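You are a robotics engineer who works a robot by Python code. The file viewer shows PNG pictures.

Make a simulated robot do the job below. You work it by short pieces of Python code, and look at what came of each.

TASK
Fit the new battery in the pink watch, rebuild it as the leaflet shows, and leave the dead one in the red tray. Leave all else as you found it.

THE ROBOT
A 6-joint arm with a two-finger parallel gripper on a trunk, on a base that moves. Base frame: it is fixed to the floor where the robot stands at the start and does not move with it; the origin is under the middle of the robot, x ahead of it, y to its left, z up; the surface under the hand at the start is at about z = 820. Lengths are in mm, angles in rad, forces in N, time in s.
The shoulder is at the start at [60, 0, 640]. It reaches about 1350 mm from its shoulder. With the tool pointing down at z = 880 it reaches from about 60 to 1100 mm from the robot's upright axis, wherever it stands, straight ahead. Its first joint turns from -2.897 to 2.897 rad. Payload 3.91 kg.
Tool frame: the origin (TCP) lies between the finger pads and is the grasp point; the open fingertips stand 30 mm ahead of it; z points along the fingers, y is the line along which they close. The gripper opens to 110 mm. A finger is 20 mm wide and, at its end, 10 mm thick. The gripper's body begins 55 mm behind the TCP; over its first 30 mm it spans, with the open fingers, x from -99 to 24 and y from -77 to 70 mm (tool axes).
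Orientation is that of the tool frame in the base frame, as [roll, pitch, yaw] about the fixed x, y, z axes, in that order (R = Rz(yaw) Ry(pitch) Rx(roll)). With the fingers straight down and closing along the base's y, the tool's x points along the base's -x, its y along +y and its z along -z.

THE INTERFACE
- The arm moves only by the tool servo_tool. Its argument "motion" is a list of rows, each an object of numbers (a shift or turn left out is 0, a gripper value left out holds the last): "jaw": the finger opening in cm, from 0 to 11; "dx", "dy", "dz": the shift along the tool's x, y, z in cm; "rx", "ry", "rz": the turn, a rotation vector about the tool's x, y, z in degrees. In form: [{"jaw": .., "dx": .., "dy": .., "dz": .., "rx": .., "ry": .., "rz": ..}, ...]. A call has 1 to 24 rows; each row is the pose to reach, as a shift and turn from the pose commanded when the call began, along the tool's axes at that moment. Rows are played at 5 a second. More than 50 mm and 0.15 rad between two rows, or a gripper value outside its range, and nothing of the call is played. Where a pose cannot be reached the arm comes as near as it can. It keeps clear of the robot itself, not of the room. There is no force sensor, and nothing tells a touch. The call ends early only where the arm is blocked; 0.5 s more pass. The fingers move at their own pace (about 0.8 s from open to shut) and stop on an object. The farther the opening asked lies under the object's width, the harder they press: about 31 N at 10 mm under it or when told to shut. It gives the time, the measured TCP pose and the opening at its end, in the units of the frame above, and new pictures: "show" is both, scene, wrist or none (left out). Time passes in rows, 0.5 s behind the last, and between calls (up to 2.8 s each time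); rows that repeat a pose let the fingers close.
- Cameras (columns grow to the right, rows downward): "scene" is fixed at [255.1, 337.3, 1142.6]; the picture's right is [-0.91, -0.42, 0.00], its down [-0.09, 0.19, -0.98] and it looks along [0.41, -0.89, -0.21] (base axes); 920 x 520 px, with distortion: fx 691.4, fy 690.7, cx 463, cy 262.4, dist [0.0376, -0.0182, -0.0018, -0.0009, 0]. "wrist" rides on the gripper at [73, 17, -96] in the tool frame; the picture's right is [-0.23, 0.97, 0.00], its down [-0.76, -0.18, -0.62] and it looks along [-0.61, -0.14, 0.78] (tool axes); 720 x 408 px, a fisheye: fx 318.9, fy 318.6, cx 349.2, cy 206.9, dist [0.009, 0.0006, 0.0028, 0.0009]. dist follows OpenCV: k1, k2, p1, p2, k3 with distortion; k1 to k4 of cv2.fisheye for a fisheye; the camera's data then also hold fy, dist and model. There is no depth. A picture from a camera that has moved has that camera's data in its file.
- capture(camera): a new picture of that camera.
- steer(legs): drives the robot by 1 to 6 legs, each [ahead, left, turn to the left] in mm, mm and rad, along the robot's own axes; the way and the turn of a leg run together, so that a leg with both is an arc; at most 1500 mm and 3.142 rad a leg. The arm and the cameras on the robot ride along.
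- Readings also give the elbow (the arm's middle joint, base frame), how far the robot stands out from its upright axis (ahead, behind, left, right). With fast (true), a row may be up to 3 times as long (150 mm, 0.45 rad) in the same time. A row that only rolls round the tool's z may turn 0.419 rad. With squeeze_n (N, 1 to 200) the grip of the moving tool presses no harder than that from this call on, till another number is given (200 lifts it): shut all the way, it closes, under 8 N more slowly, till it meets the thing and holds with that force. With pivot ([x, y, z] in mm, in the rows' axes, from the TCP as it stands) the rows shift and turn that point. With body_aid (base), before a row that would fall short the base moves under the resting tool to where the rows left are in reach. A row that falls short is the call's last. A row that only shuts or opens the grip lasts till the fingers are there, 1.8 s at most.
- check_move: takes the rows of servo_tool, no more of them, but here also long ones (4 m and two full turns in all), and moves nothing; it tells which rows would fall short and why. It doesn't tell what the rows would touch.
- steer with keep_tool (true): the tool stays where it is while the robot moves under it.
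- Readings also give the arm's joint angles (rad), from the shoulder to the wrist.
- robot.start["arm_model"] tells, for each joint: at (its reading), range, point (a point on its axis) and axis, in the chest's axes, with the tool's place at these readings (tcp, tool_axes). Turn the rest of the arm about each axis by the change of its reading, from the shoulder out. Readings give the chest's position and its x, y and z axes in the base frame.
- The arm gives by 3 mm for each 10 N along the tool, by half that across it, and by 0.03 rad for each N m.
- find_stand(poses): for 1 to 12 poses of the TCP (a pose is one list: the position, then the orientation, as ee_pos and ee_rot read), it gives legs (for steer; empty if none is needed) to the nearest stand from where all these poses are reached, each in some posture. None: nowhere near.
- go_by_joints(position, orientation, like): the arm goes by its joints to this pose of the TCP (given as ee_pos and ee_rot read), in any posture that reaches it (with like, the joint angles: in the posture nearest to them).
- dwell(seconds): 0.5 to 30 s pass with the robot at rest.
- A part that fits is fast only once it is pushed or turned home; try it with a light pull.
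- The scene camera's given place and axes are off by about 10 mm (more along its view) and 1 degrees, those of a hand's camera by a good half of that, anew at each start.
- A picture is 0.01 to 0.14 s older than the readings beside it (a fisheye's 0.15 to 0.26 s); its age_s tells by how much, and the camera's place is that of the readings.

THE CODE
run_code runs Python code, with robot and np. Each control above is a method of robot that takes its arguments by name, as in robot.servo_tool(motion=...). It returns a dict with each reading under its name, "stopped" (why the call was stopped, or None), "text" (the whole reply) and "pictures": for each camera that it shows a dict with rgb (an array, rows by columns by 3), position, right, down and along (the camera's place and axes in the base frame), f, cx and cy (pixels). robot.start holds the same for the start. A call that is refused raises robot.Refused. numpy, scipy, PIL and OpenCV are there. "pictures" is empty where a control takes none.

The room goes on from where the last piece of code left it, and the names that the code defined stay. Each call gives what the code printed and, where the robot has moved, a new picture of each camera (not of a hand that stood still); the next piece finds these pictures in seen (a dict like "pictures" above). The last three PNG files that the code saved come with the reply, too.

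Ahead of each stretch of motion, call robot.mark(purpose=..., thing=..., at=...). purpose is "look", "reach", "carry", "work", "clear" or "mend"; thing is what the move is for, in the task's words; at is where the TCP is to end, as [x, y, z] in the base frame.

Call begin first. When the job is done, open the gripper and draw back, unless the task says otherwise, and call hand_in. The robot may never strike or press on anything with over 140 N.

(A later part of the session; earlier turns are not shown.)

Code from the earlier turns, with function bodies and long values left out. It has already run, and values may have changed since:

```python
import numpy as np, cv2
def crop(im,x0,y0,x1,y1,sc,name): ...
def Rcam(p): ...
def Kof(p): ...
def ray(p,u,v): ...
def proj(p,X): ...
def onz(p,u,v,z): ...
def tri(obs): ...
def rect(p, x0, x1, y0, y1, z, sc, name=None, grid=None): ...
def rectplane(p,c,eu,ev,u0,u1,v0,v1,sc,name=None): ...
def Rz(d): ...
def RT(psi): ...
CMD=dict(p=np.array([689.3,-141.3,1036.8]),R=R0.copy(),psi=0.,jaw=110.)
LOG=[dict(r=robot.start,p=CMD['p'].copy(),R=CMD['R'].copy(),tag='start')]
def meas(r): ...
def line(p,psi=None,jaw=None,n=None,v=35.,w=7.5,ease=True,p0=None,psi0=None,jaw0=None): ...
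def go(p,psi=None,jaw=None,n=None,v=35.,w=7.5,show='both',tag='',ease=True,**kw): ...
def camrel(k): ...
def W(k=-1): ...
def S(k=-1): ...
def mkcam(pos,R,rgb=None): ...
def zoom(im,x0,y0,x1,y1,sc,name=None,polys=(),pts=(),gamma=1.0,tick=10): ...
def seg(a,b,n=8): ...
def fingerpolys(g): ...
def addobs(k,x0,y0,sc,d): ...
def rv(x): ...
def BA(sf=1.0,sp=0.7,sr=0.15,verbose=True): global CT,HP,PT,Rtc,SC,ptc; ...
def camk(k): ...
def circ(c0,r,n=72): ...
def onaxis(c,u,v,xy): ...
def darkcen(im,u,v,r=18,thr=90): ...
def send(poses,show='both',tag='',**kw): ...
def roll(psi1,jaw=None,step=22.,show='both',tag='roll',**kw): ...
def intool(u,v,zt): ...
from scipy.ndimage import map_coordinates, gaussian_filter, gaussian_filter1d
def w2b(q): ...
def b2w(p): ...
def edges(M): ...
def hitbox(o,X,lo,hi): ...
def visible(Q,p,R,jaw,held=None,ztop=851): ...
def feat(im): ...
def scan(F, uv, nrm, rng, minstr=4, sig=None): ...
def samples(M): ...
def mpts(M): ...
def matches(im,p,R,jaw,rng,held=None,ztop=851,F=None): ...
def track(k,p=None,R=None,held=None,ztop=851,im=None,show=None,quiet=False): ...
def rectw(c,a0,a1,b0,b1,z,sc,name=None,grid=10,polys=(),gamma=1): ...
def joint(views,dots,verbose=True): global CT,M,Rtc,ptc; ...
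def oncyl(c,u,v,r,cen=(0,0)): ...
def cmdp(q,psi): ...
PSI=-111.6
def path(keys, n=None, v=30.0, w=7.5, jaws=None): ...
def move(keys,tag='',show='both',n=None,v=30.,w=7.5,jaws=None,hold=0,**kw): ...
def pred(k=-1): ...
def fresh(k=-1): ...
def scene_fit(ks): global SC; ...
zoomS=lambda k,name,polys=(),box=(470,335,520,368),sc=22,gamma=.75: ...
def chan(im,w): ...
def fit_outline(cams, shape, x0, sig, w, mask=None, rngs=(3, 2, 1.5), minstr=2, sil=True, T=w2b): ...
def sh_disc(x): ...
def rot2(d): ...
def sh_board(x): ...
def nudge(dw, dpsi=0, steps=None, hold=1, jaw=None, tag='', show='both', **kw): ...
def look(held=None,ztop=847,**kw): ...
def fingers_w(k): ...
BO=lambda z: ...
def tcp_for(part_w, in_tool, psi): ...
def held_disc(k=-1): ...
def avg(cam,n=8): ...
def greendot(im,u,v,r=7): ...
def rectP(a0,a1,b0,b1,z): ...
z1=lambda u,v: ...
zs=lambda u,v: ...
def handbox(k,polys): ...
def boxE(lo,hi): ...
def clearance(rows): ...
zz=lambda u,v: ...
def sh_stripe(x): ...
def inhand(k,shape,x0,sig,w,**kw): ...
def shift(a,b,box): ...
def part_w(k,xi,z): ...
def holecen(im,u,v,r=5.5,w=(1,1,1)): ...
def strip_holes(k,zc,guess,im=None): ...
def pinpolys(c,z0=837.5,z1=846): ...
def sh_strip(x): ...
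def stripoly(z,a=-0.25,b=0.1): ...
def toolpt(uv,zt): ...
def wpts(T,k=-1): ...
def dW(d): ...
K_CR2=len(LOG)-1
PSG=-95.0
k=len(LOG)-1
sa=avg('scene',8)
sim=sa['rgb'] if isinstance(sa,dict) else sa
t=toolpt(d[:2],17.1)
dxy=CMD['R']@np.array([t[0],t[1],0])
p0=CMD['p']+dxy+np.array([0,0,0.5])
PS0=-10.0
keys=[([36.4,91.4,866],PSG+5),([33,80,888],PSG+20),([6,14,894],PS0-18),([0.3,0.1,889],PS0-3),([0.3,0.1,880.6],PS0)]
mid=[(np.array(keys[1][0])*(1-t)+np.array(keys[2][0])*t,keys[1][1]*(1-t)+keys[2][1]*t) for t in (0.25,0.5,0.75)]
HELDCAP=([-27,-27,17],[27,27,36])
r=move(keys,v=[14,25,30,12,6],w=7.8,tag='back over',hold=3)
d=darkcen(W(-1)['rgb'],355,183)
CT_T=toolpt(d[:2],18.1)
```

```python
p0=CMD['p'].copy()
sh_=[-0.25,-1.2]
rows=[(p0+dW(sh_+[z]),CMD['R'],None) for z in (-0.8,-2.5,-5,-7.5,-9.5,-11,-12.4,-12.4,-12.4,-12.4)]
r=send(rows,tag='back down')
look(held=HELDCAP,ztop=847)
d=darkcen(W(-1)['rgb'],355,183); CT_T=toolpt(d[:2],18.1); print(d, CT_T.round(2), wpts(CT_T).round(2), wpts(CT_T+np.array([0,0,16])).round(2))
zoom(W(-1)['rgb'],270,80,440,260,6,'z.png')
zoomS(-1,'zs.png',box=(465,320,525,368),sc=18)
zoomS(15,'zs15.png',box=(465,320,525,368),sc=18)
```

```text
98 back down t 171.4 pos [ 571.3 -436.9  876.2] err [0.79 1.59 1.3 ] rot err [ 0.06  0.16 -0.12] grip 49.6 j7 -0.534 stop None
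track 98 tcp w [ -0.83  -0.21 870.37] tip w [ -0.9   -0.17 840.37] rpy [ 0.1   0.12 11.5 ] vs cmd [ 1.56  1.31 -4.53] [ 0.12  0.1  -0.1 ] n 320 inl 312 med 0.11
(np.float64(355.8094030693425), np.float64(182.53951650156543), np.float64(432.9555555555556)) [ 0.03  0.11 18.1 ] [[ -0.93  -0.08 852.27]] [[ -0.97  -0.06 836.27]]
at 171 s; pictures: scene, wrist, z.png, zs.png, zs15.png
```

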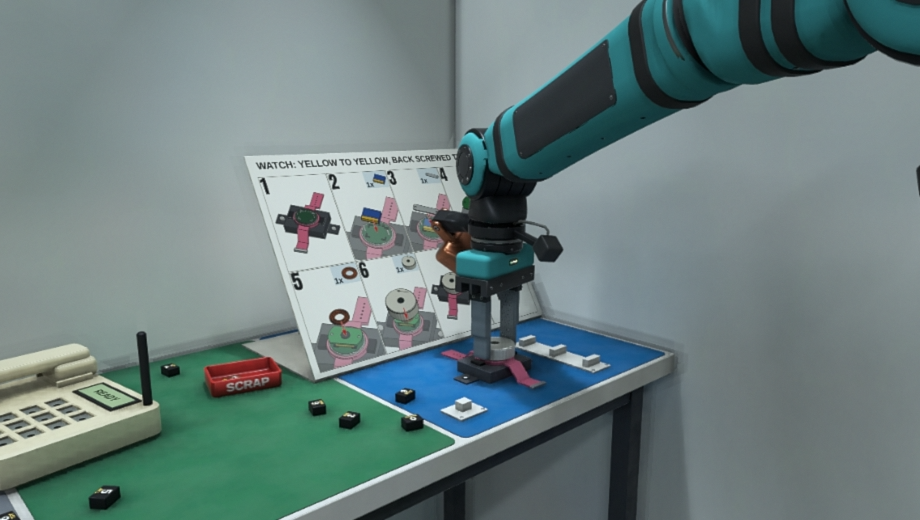

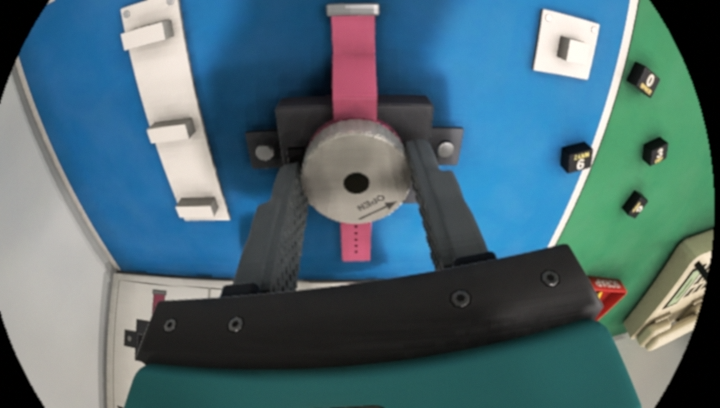

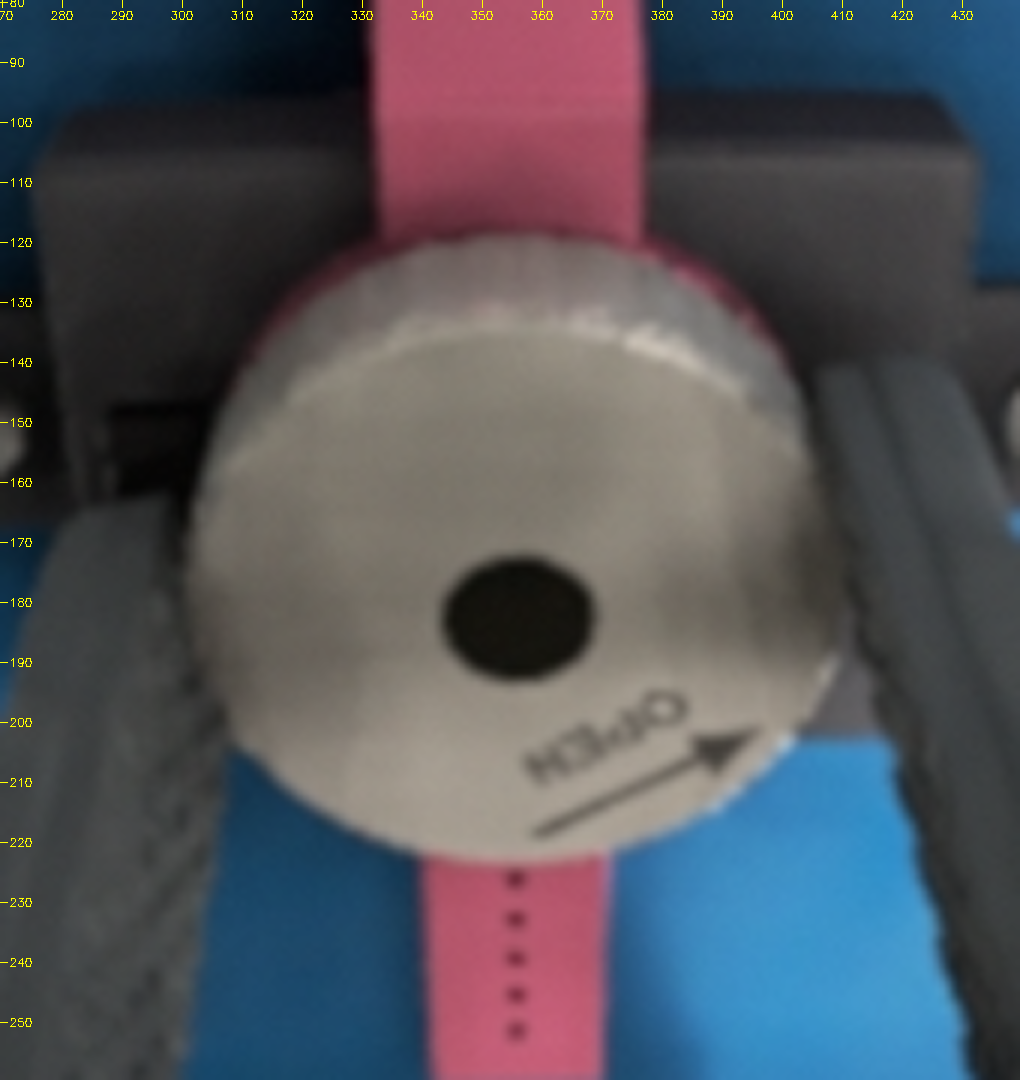

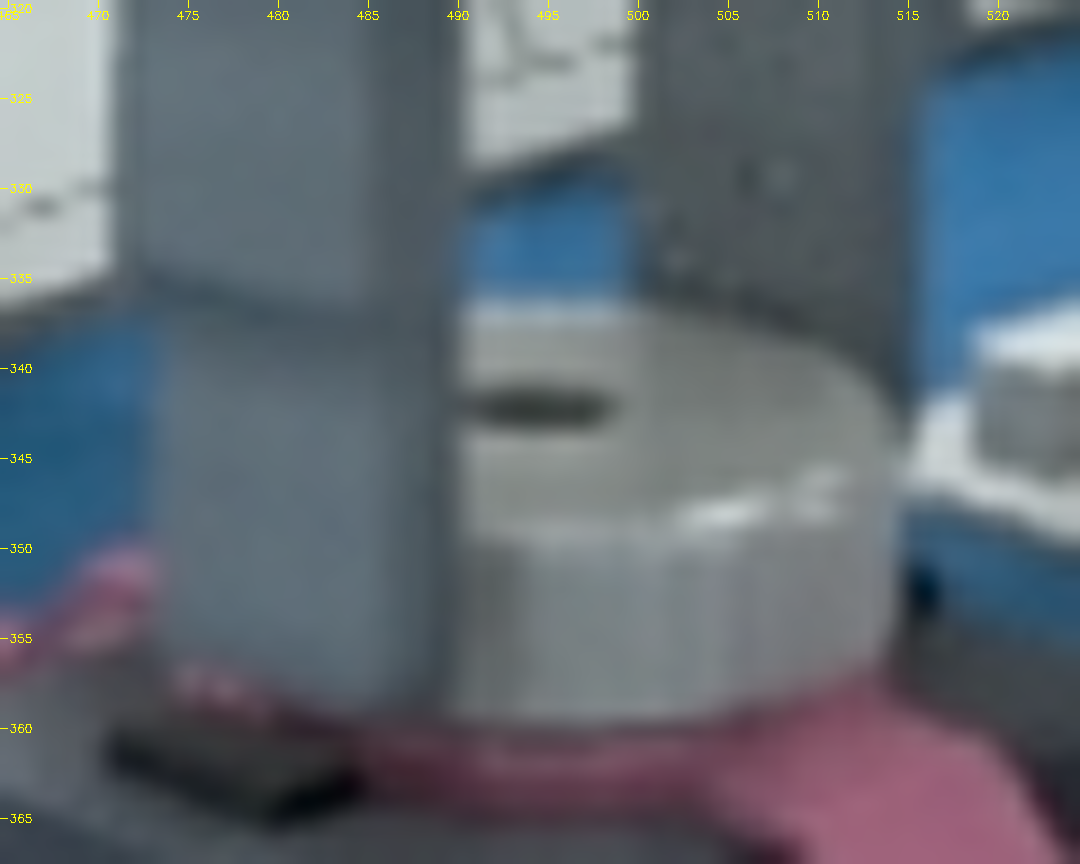

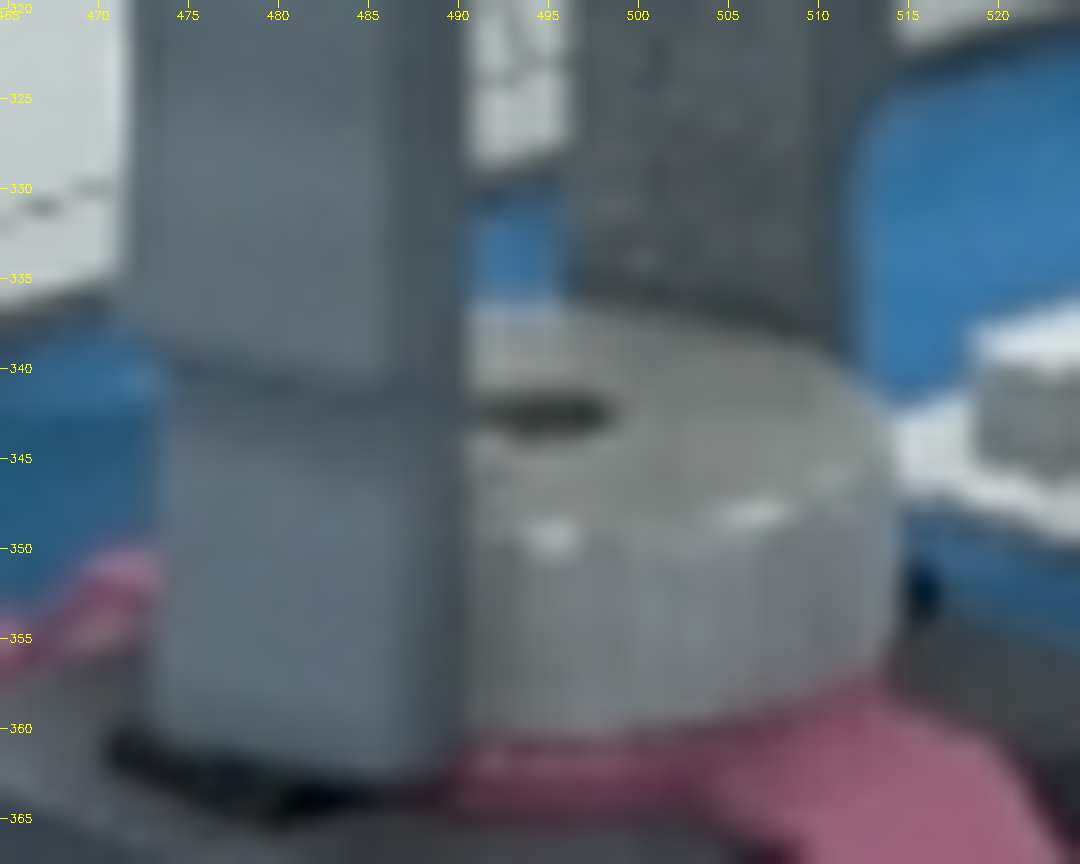

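```python
def capz(k=-1,guess=(355,183)):
    k=k%len(LOG); c=camk(k); d=darkcen(c['rgb'],*guess)
    a=b2w(onz(c,d[0],d[1],845.)); b=b2w(onz(c,d[0],d[1],855.))
    v=b-a; t=-(a[:2]@v[:2])/(v[:2]@v[:2]); return (a+t*v).round(2)
def capS(im):
    d=darkcen(im,494.5,342.7,r=6,thr=110); return np.round(d[:2],2)
def arrowang(k=-1,z=850.5,im=None):
    k=k%len(LOG); c=camk(k); g=(c['rgb'] if im is None else im).astype(float).mean(2)
    an=np.arange(0,360,1.0); prof=np.zeros(len(an))
    for rr_ in np.arange(17.5,22.1,0.5):
        uv=proj(c,w2b(np.c_[rr_*np.cos(np.radians(an)),rr_*np.sin(np.radians(an)),np.full(len(an),z)]))
        prof+=map_coordinates(g,[uv[:,1],uv[:,0]],order=1)
    prof/=10
    hp=(gaussian_filter1d(prof,12,mode='wrap')-gaussian_filter1d(prof,2,mode='wrap'))
    return an[np.argmax(hp)],round(hp.max(),1)
for k in (3,4,5,6,7,9,12,14,15,16,17,19,21,22,98):
    try: print(k,capz(k,(356,184) if k>3 else (355,155)),arrowang(k))
    except Exception as e: print(k,e)
print('cmd',b2w(CMD['p']).round(2),CMD['psi'])
robot.mark(purpose="work",thing="the back",at=[float(x) for x in w2b(np.array([0,0,870.0]))])
r=roll(-200,step=9.6,tag='screw1')
look(held=HELDCAP,ztop=847)
print(capz(),arrowang(), r['joint angles'], r["joints allow a turn about the tool's z of"])
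zoom(W(-1)['rgb'],270,80,440,260,6,'z.png')
zoomS(-1,'zs.png',box=(465,320,525,368),sc=18)
```

```text
3 [  0.07  -0.11 849.95] (np.float64(20.0), np.float64(36.7))
4 [  0.05  -0.09 849.83] (np.float64(20.0), np.float64(37.7))
5 [  0.07  -0.11 849.86] (np.float64(19.0), np.float64(32.7))
6 [ -0.07  -0.04 850.18] (np.float64(92.0), np.float64(36.8))
7 [ -0.01   0.02 850.04] (np.float64(192.0), np.float64(27.3))
9 [  0.03   0.03 850.11] (np.float64(286.0), np.float64(24.6))
12 [ -0.01  -0.06 850.34] (np.float64(287.0), np.float64(23.9))
14 [ -0.12  -0.01 850.8 ] (np.float64(27.0), np.float64(33.9))
15 [ -0.     0.03 850.47] (np.float64(116.0), np.float64(21.1))
16 [ -0.13  -0.04 850.72] (np.float64(216.0), np.float64(20.0))
17 [  0.09   0.1  850.72] (np.float64(247.0), np.float64(18.7))
19 [ -0.     0.02 851.45] (np.float64(248.0), np.float64(19.8))
21 [ -0.03   0.01 851.43] (np.float64(324.0), np.float64(22.1))
22 [ -0.29  -0.61 851.41] (np.float64(40.0), np.float64(24.1))
98 [  0.    -0.06 850.9 ] (np.float64(49.0), np.float64(27.9))
cmd [ -1.8  -2.  874.9] -10.0
99 screw1 t 176.0 pos [ 572.3 -437.   876.5] err [1.79 1.49 1.6 ] rot err [-0.11 -0.57  0.41] grip 49.6 j7 2.775 stop None
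track 99 tcp w [  0.47   0.02 869.99] tip w [  0.73   0.02 840.  ] rpy [   0.03    0.49 -177.29] vs cmd [ 2.85  1.05 -4.91] [-0.19 -0.46  1.11] n 282 inl 275 med 0.1
[ -0.01  -0.09 850.95] (np.float64(221.0), np.float64(26.2)) [0.709, 0.154, 0.0, 1.751, 0.003, 1.227, 2.775] [0.175, -5.76]
at 176 s; pictures: scene, wrist, z.png, zs.png
```

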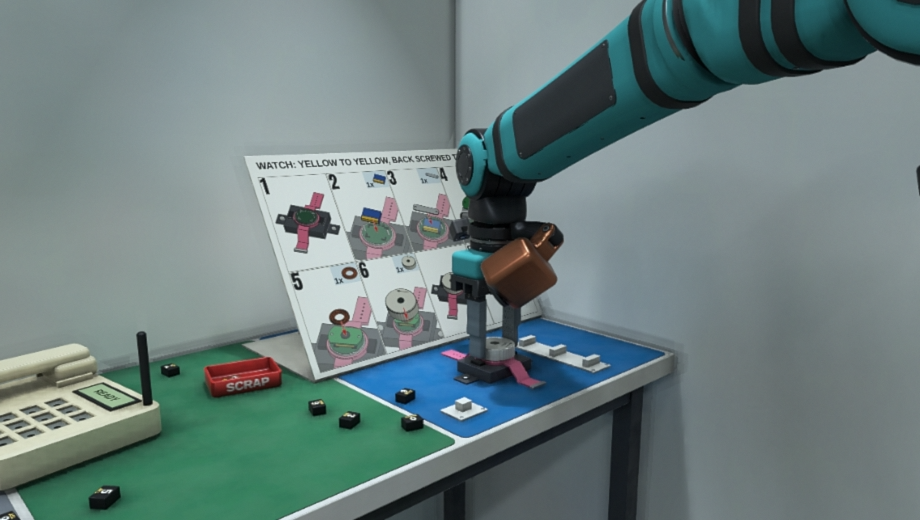

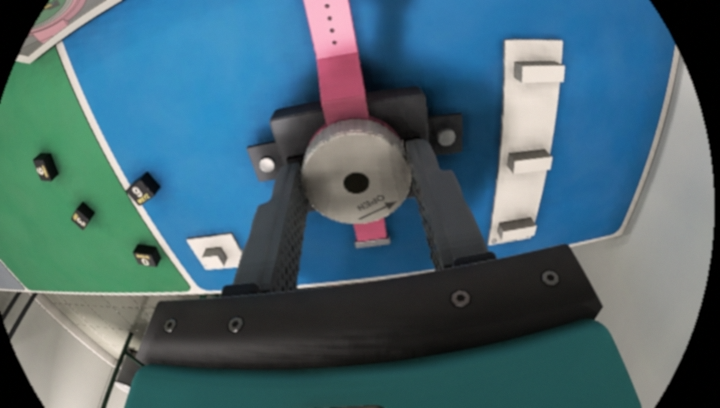

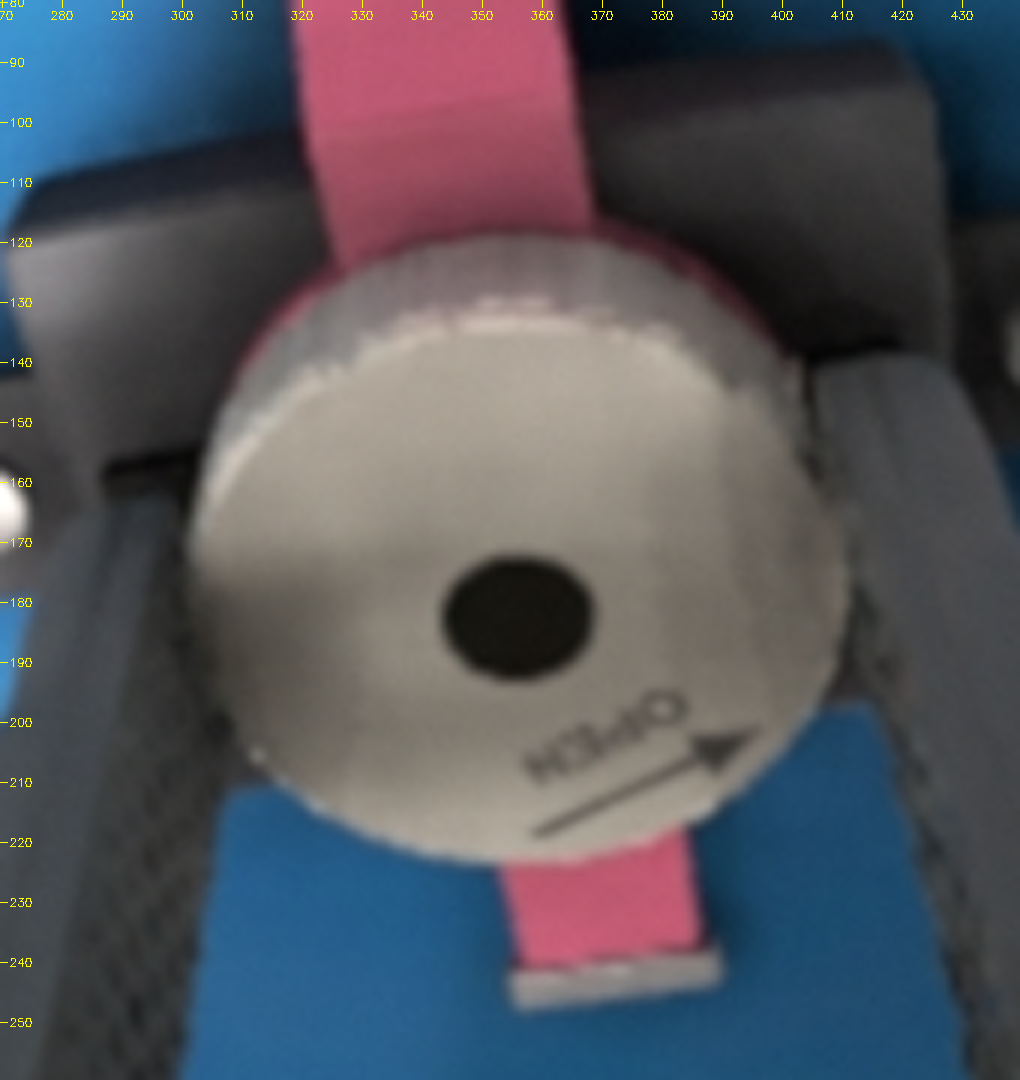

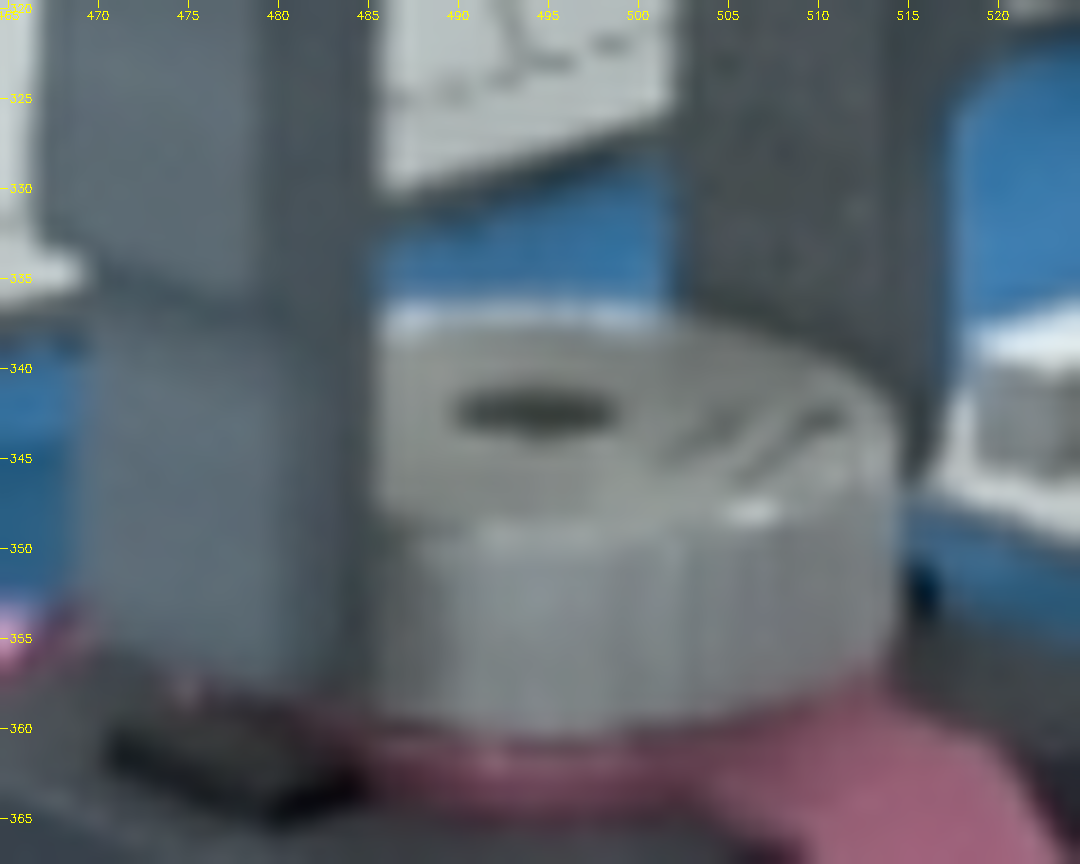

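```python
print(b2w(cmdp(np.array([0,0,869.3]),120.)).round(2), b2w(cmdp(np.array([0,0,869.3]),-200.)).round(2), b2w(CMD['p']).round(2))
p1=cmdp(np.array([0,0,869.3]),120.)
r=send([(p1,CMD['R'],None),(p1,CMD['R'],62)],tag='open',show='none')
assert r['stopped'] is None and r['grip_width']>59
r=roll(120,step=13.34,tag='rewind')
look(held=None,ztop=851)
print(capz(),arrowang(), r['joint angles'])
d=darkcen(W(-1)['rgb'],355,183); print(toolpt(d[:2],18.5).round(2))
```

```text
[ -1.35  -1.73 876.  ] [ -1.03  -1.57 876.  ] [ -1.8  -2.  874.9]
100 open t 176.6 pos [ 571.4 -437.3  875.6] err [ 0.38  1.1  -0.4 ] rot err [-0.07 -0.46  0.29] grip 61.7 j7 2.775 stop None
101 rewind t 182.0 pos [ 571.2 -437.1  875.6] err [ 0.18  1.3  -0.4 ] rot err [ 0.17 -0.07  0.3 ] grip 61.7 j7 -2.81 stop None
track 101 tcp w [ -0.68   0.2  869.33] tip w [ -0.61   0.31 839.33] rpy [ -0.25  -0.04 141.55] vs cmd [ 1.34  1.54 -6.67] [ 0.16 -0.2  -0.05] n 235 inl 225 med 0.12
[ -0.03  -0.03 850.81] (np.float64(220.0), np.float64(21.8)) [0.709, 0.154, 0.0, 1.751, 0.005, 1.234, -2.81]
[ 0.67 -0.14 18.5 ]
at 182 s; pictures: scene, wrist
```

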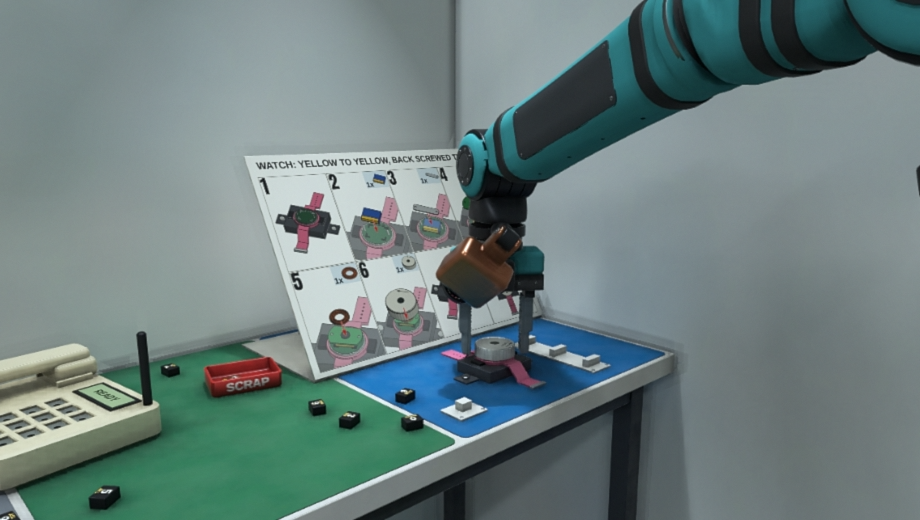

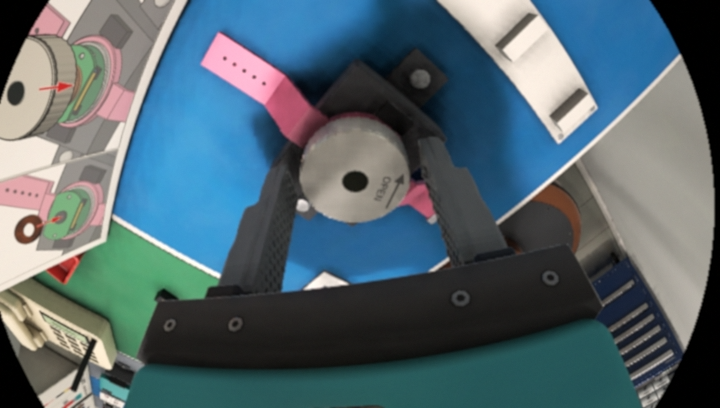

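```python
p1=CMD['p']+dW([0.45,-0.1,-0.9])
r=send([(p1,CMD['R'],None),(p1,CMD['R'],0),(p1+np.array([0,0,-1.0]),CMD['R'],0)],tag='back grip2',show='none')
assert r['stopped'] is None and 48<r['grip_width']<52, r['text']
r=roll(-200,step=13.34,tag='screw2')
look(held=HELDCAP,ztop=851)
print(capz(),arrowang(), r['joint angles'])
zoom(W(-1)['rgb'],270,80,440,260,6,'z.png')
zoomS(-1,'zs.png',box=(465,320,525,368),sc=18)
```

```text
102 back grip2 t 183.2 pos [ 571.8 -437.2  875.4] err [0.4  1.45 1.3 ] rot err [-0.   -0.11  0.3 ] grip 49.0 j7 -2.808 stop None
103 screw2 t 188.6 pos [ 571.8 -436.8  873.7] err [ 0.4   1.85 -0.4 ] rot err [ 0.01  0.12 -0.05] grip 49.0 j7 2.784 stop None
track 103 tcp w [ -0.56  -0.01 868.34] tip w [ -0.59   0.03 838.34] rpy [  -0.06   -0.06 -177.66] vs cmd [ 0.99  1.57 -5.76] [0.08 0.03 0.74] n 283 inl 269 med 0.12
[ -0.   -0.  850.3] (np.float64(261.0), np.float64(19.3)) [0.707, 0.157, 0.0, 1.749, 0.0, 1.234, 2.784]
at 189 s; pictures: scene, wrist, z.png, zs.png
```

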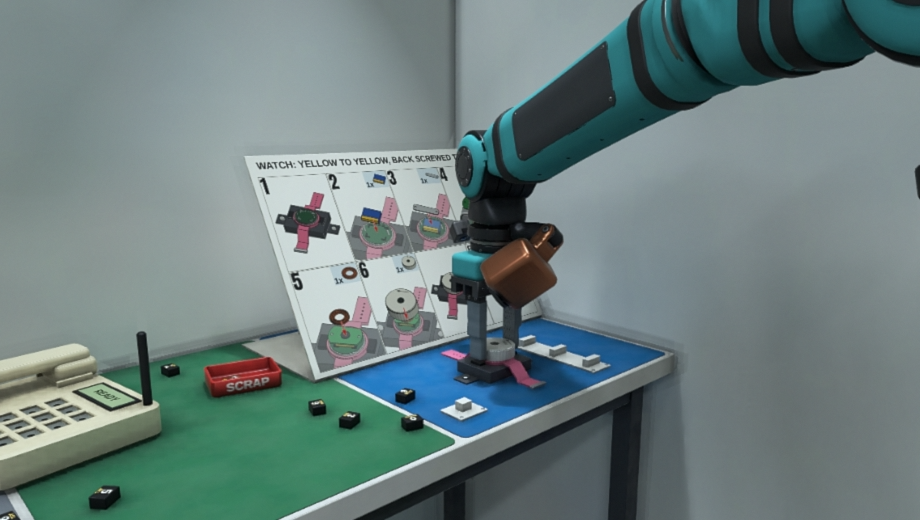

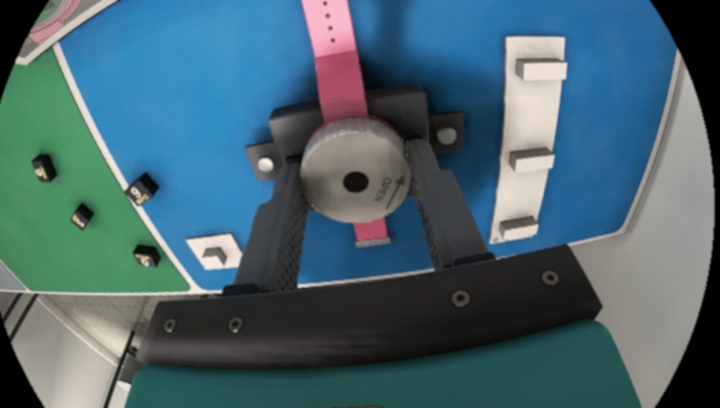

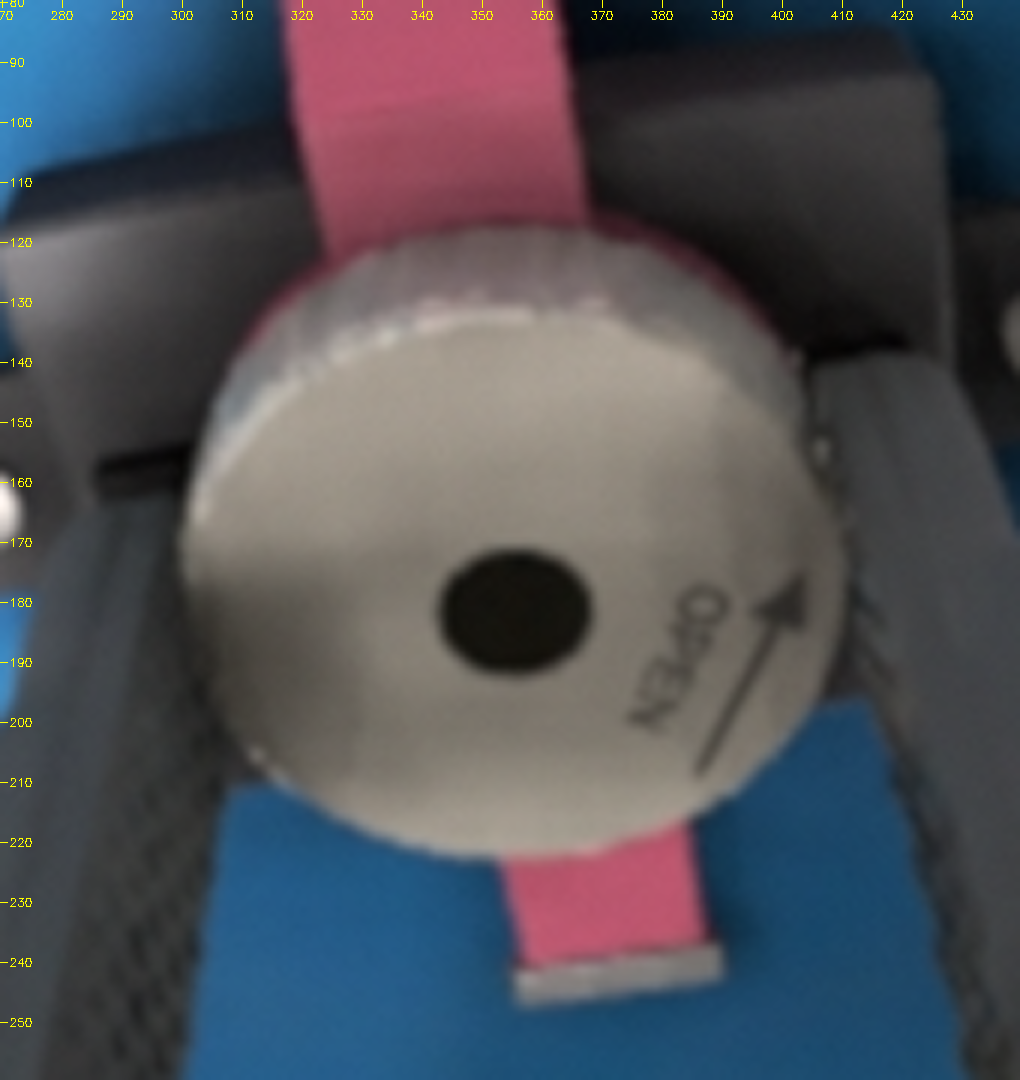

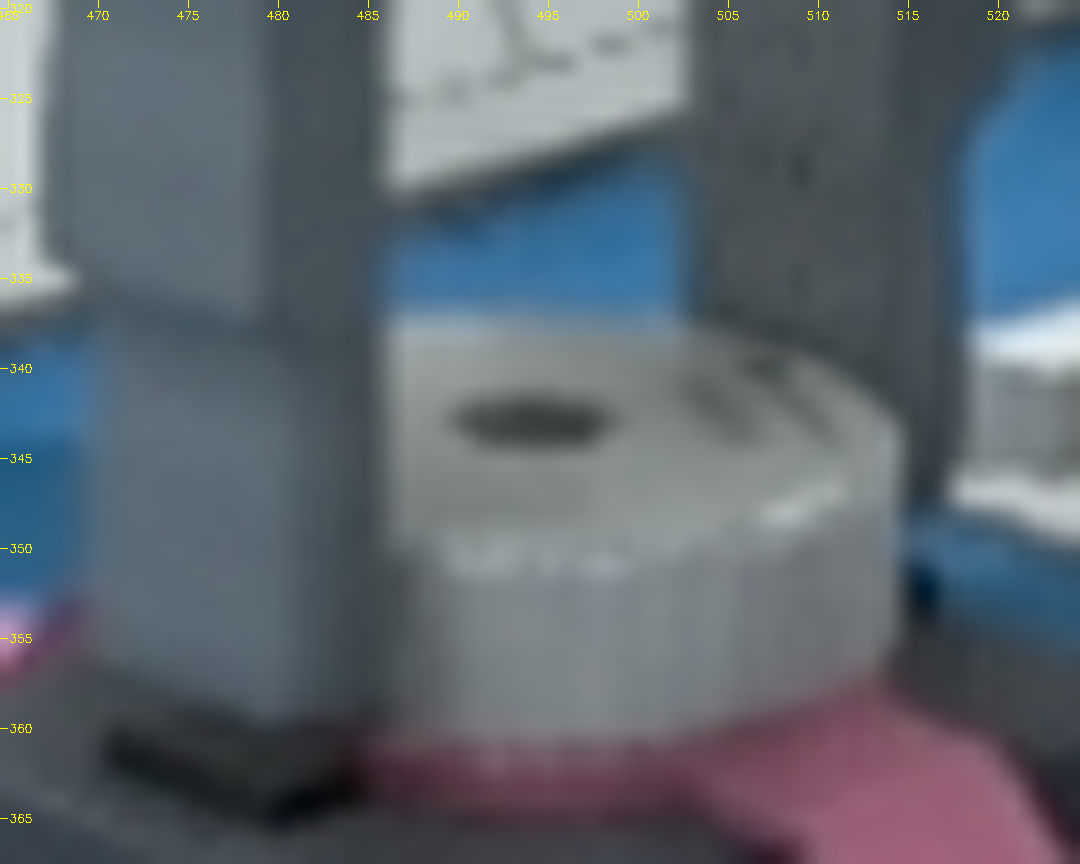

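```python
p1=CMD['p']+dW([0.1,0,0.6])
r=send([(p1,CMD['R'],None),(p1,CMD['R'],62)],tag='open',show='none')
assert r['stopped'] is None and r['grip_width']>59
r=roll(105,step=13.3,tag='rewind',show='wrist')
assert r['stopped'] is None
look(held=None,ztop=851)
print(capz(),arrowang())
tp=b2w(HP[len(LOG)-1][0])
assert np.hypot(*tp[:2])<2.5
p1=CMD['p']+dW([-0.6*tp[0],-0.6*tp[1],867.6-tp[2]])
r=send([(p1,CMD['R'],None),(p1,CMD['R'],0),(p1+np.array([0,0,-1.0]),CMD['R'],0)],tag='back grip3',show='none')
assert r['stopped'] is None and 48<r['grip_width']<52, r['text']
r=roll(-95,step=12.6,tag='screw3')
look(held=HELDCAP,ztop=851)
print(capz(),arrowang(), r['joint angles'])
zoom(W(-1)['rgb'],270,80,440,260,6,'z.png')
zoomS(-1,'zs.png',box=(465,320,525,368),sc=18)
```

```text
104 open t 189.7 pos [ 573.  -438.2  874.1] err [ 1.51  0.49 -0.6 ] rot err [-0.09  0.03  0.06] grip 62.2 j7 2.784 stop None
105 rewind t 194.8 pos [ 571.9 -437.1  874.8] err [0.41 1.59 0.1 ] rot err [-0.06 -0.23  0.11] grip 62.2 j7 -2.545 stop None
track 105 tcp w [ -0.04   0.2  868.56] tip w [  0.08   0.29 838.56] rpy [ -0.28  -0.   126.18] vs cmd [ 1.46  1.6  -6.14] [ 0.08 -0.27 -0.42] n 177 inl 175 med 0.14
[  0.07   0.03 849.87] (np.float64(261.0), np.float64(23.3))
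106 back grip3 t 195.9 pos [ 571.9 -437.3  874.7] err [0.43 1.51 1.96] rot err [ 0.04 -0.14  0.11] grip 49.6 j7 -2.543 stop None
107 screw3 t 199.7 pos [ 572.  -437.5  874.3] err [0.53 1.31 1.56] rot err [-0.04  0.21  0.94] grip 49.6 j7 0.934 stop None
track 107 tcp w [  0.2   -0.38 868.07] tip w [  0.15  -0.45 838.07] rpy [ -0.13  -0.09 -71.64] vs cmd [ 1.49  1.1  -4.67] [-0.08  0.14  1.76] n 164 inl 156 med 0.17
[  0.03   0.   849.95] (np.float64(62.0), np.float64(36.1)) [0.707, 0.157, 0.0, 1.751, -0.002, 1.232, 0.934]
at 200 s; pictures: scene, wrist, z.png, zs.png
```

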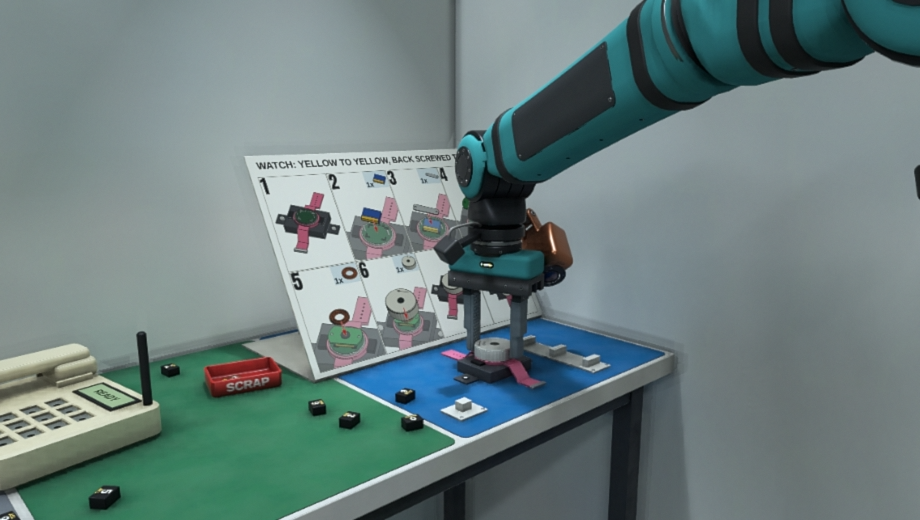

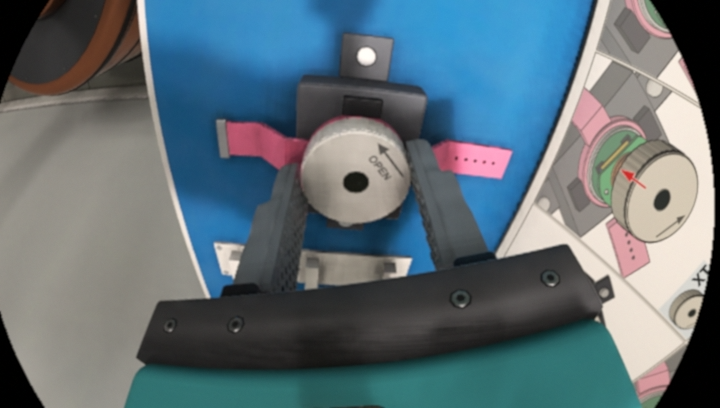

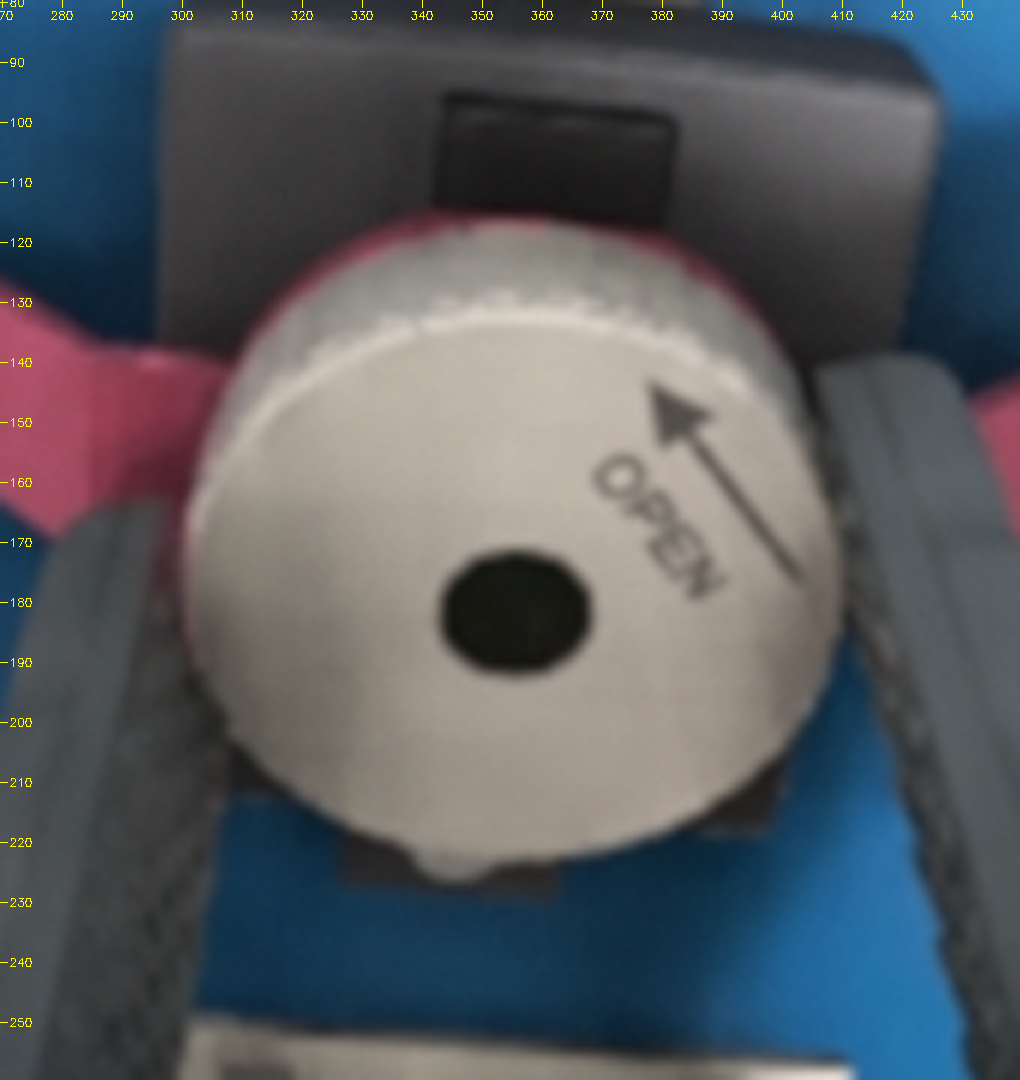

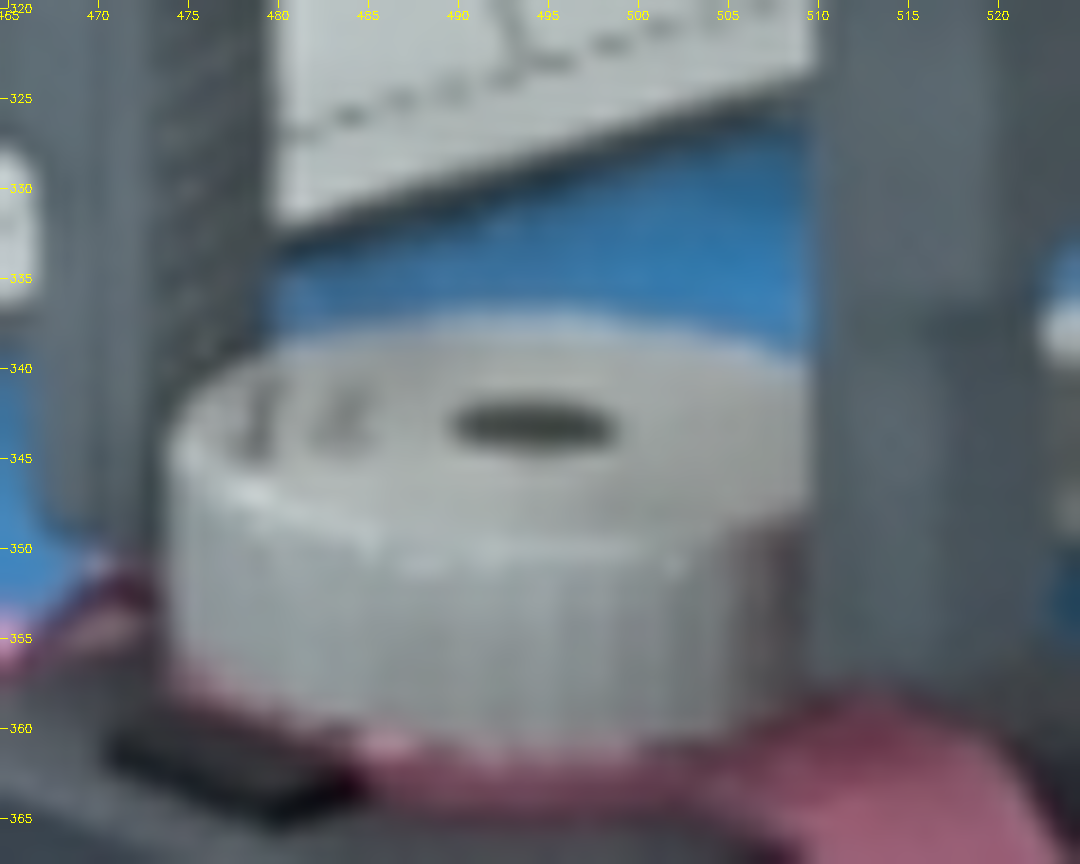

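```python
r=roll(-155,step=6.1,tag='tighten')
look(held=HELDCAP,ztop=851)
print(capz(),arrowang(), r['joint angles'])
zoom(W(-1)['rgb'],270,80,440,260,6,'z.png')
zoomS(-1,'zs.png',box=(465,320,525,368),sc=18)
zoomS(0,'zs0.png',box=(465,320,525,368),sc=18)
```

```text
108 tighten t 202.1 pos [ 572.1 -436.6  871.2] err [ 0.63  2.21 -1.54] rot err [0.01 0.07 0.5 ] grip 49.4 j7 1.99 stop None
track 108 tcp w [ -0.12  -0.12 866.19] tip w [ -0.1   -0.12 836.19] rpy [   0.03    0.02 -131.57] vs cmd [ 1.29  1.46 -6.55] [-0.02 -0.03  1.83] n 192 inl 188 med 0.13
[  0.03  -0.04 849.86] (np.float64(50.0), np.float64(34.1)) [0.707, 0.157, 0.0, 1.752, 0.0, 1.229, 1.99]
at 202 s; pictures: scene, wrist, z.png, zs.png, zs0.png
```

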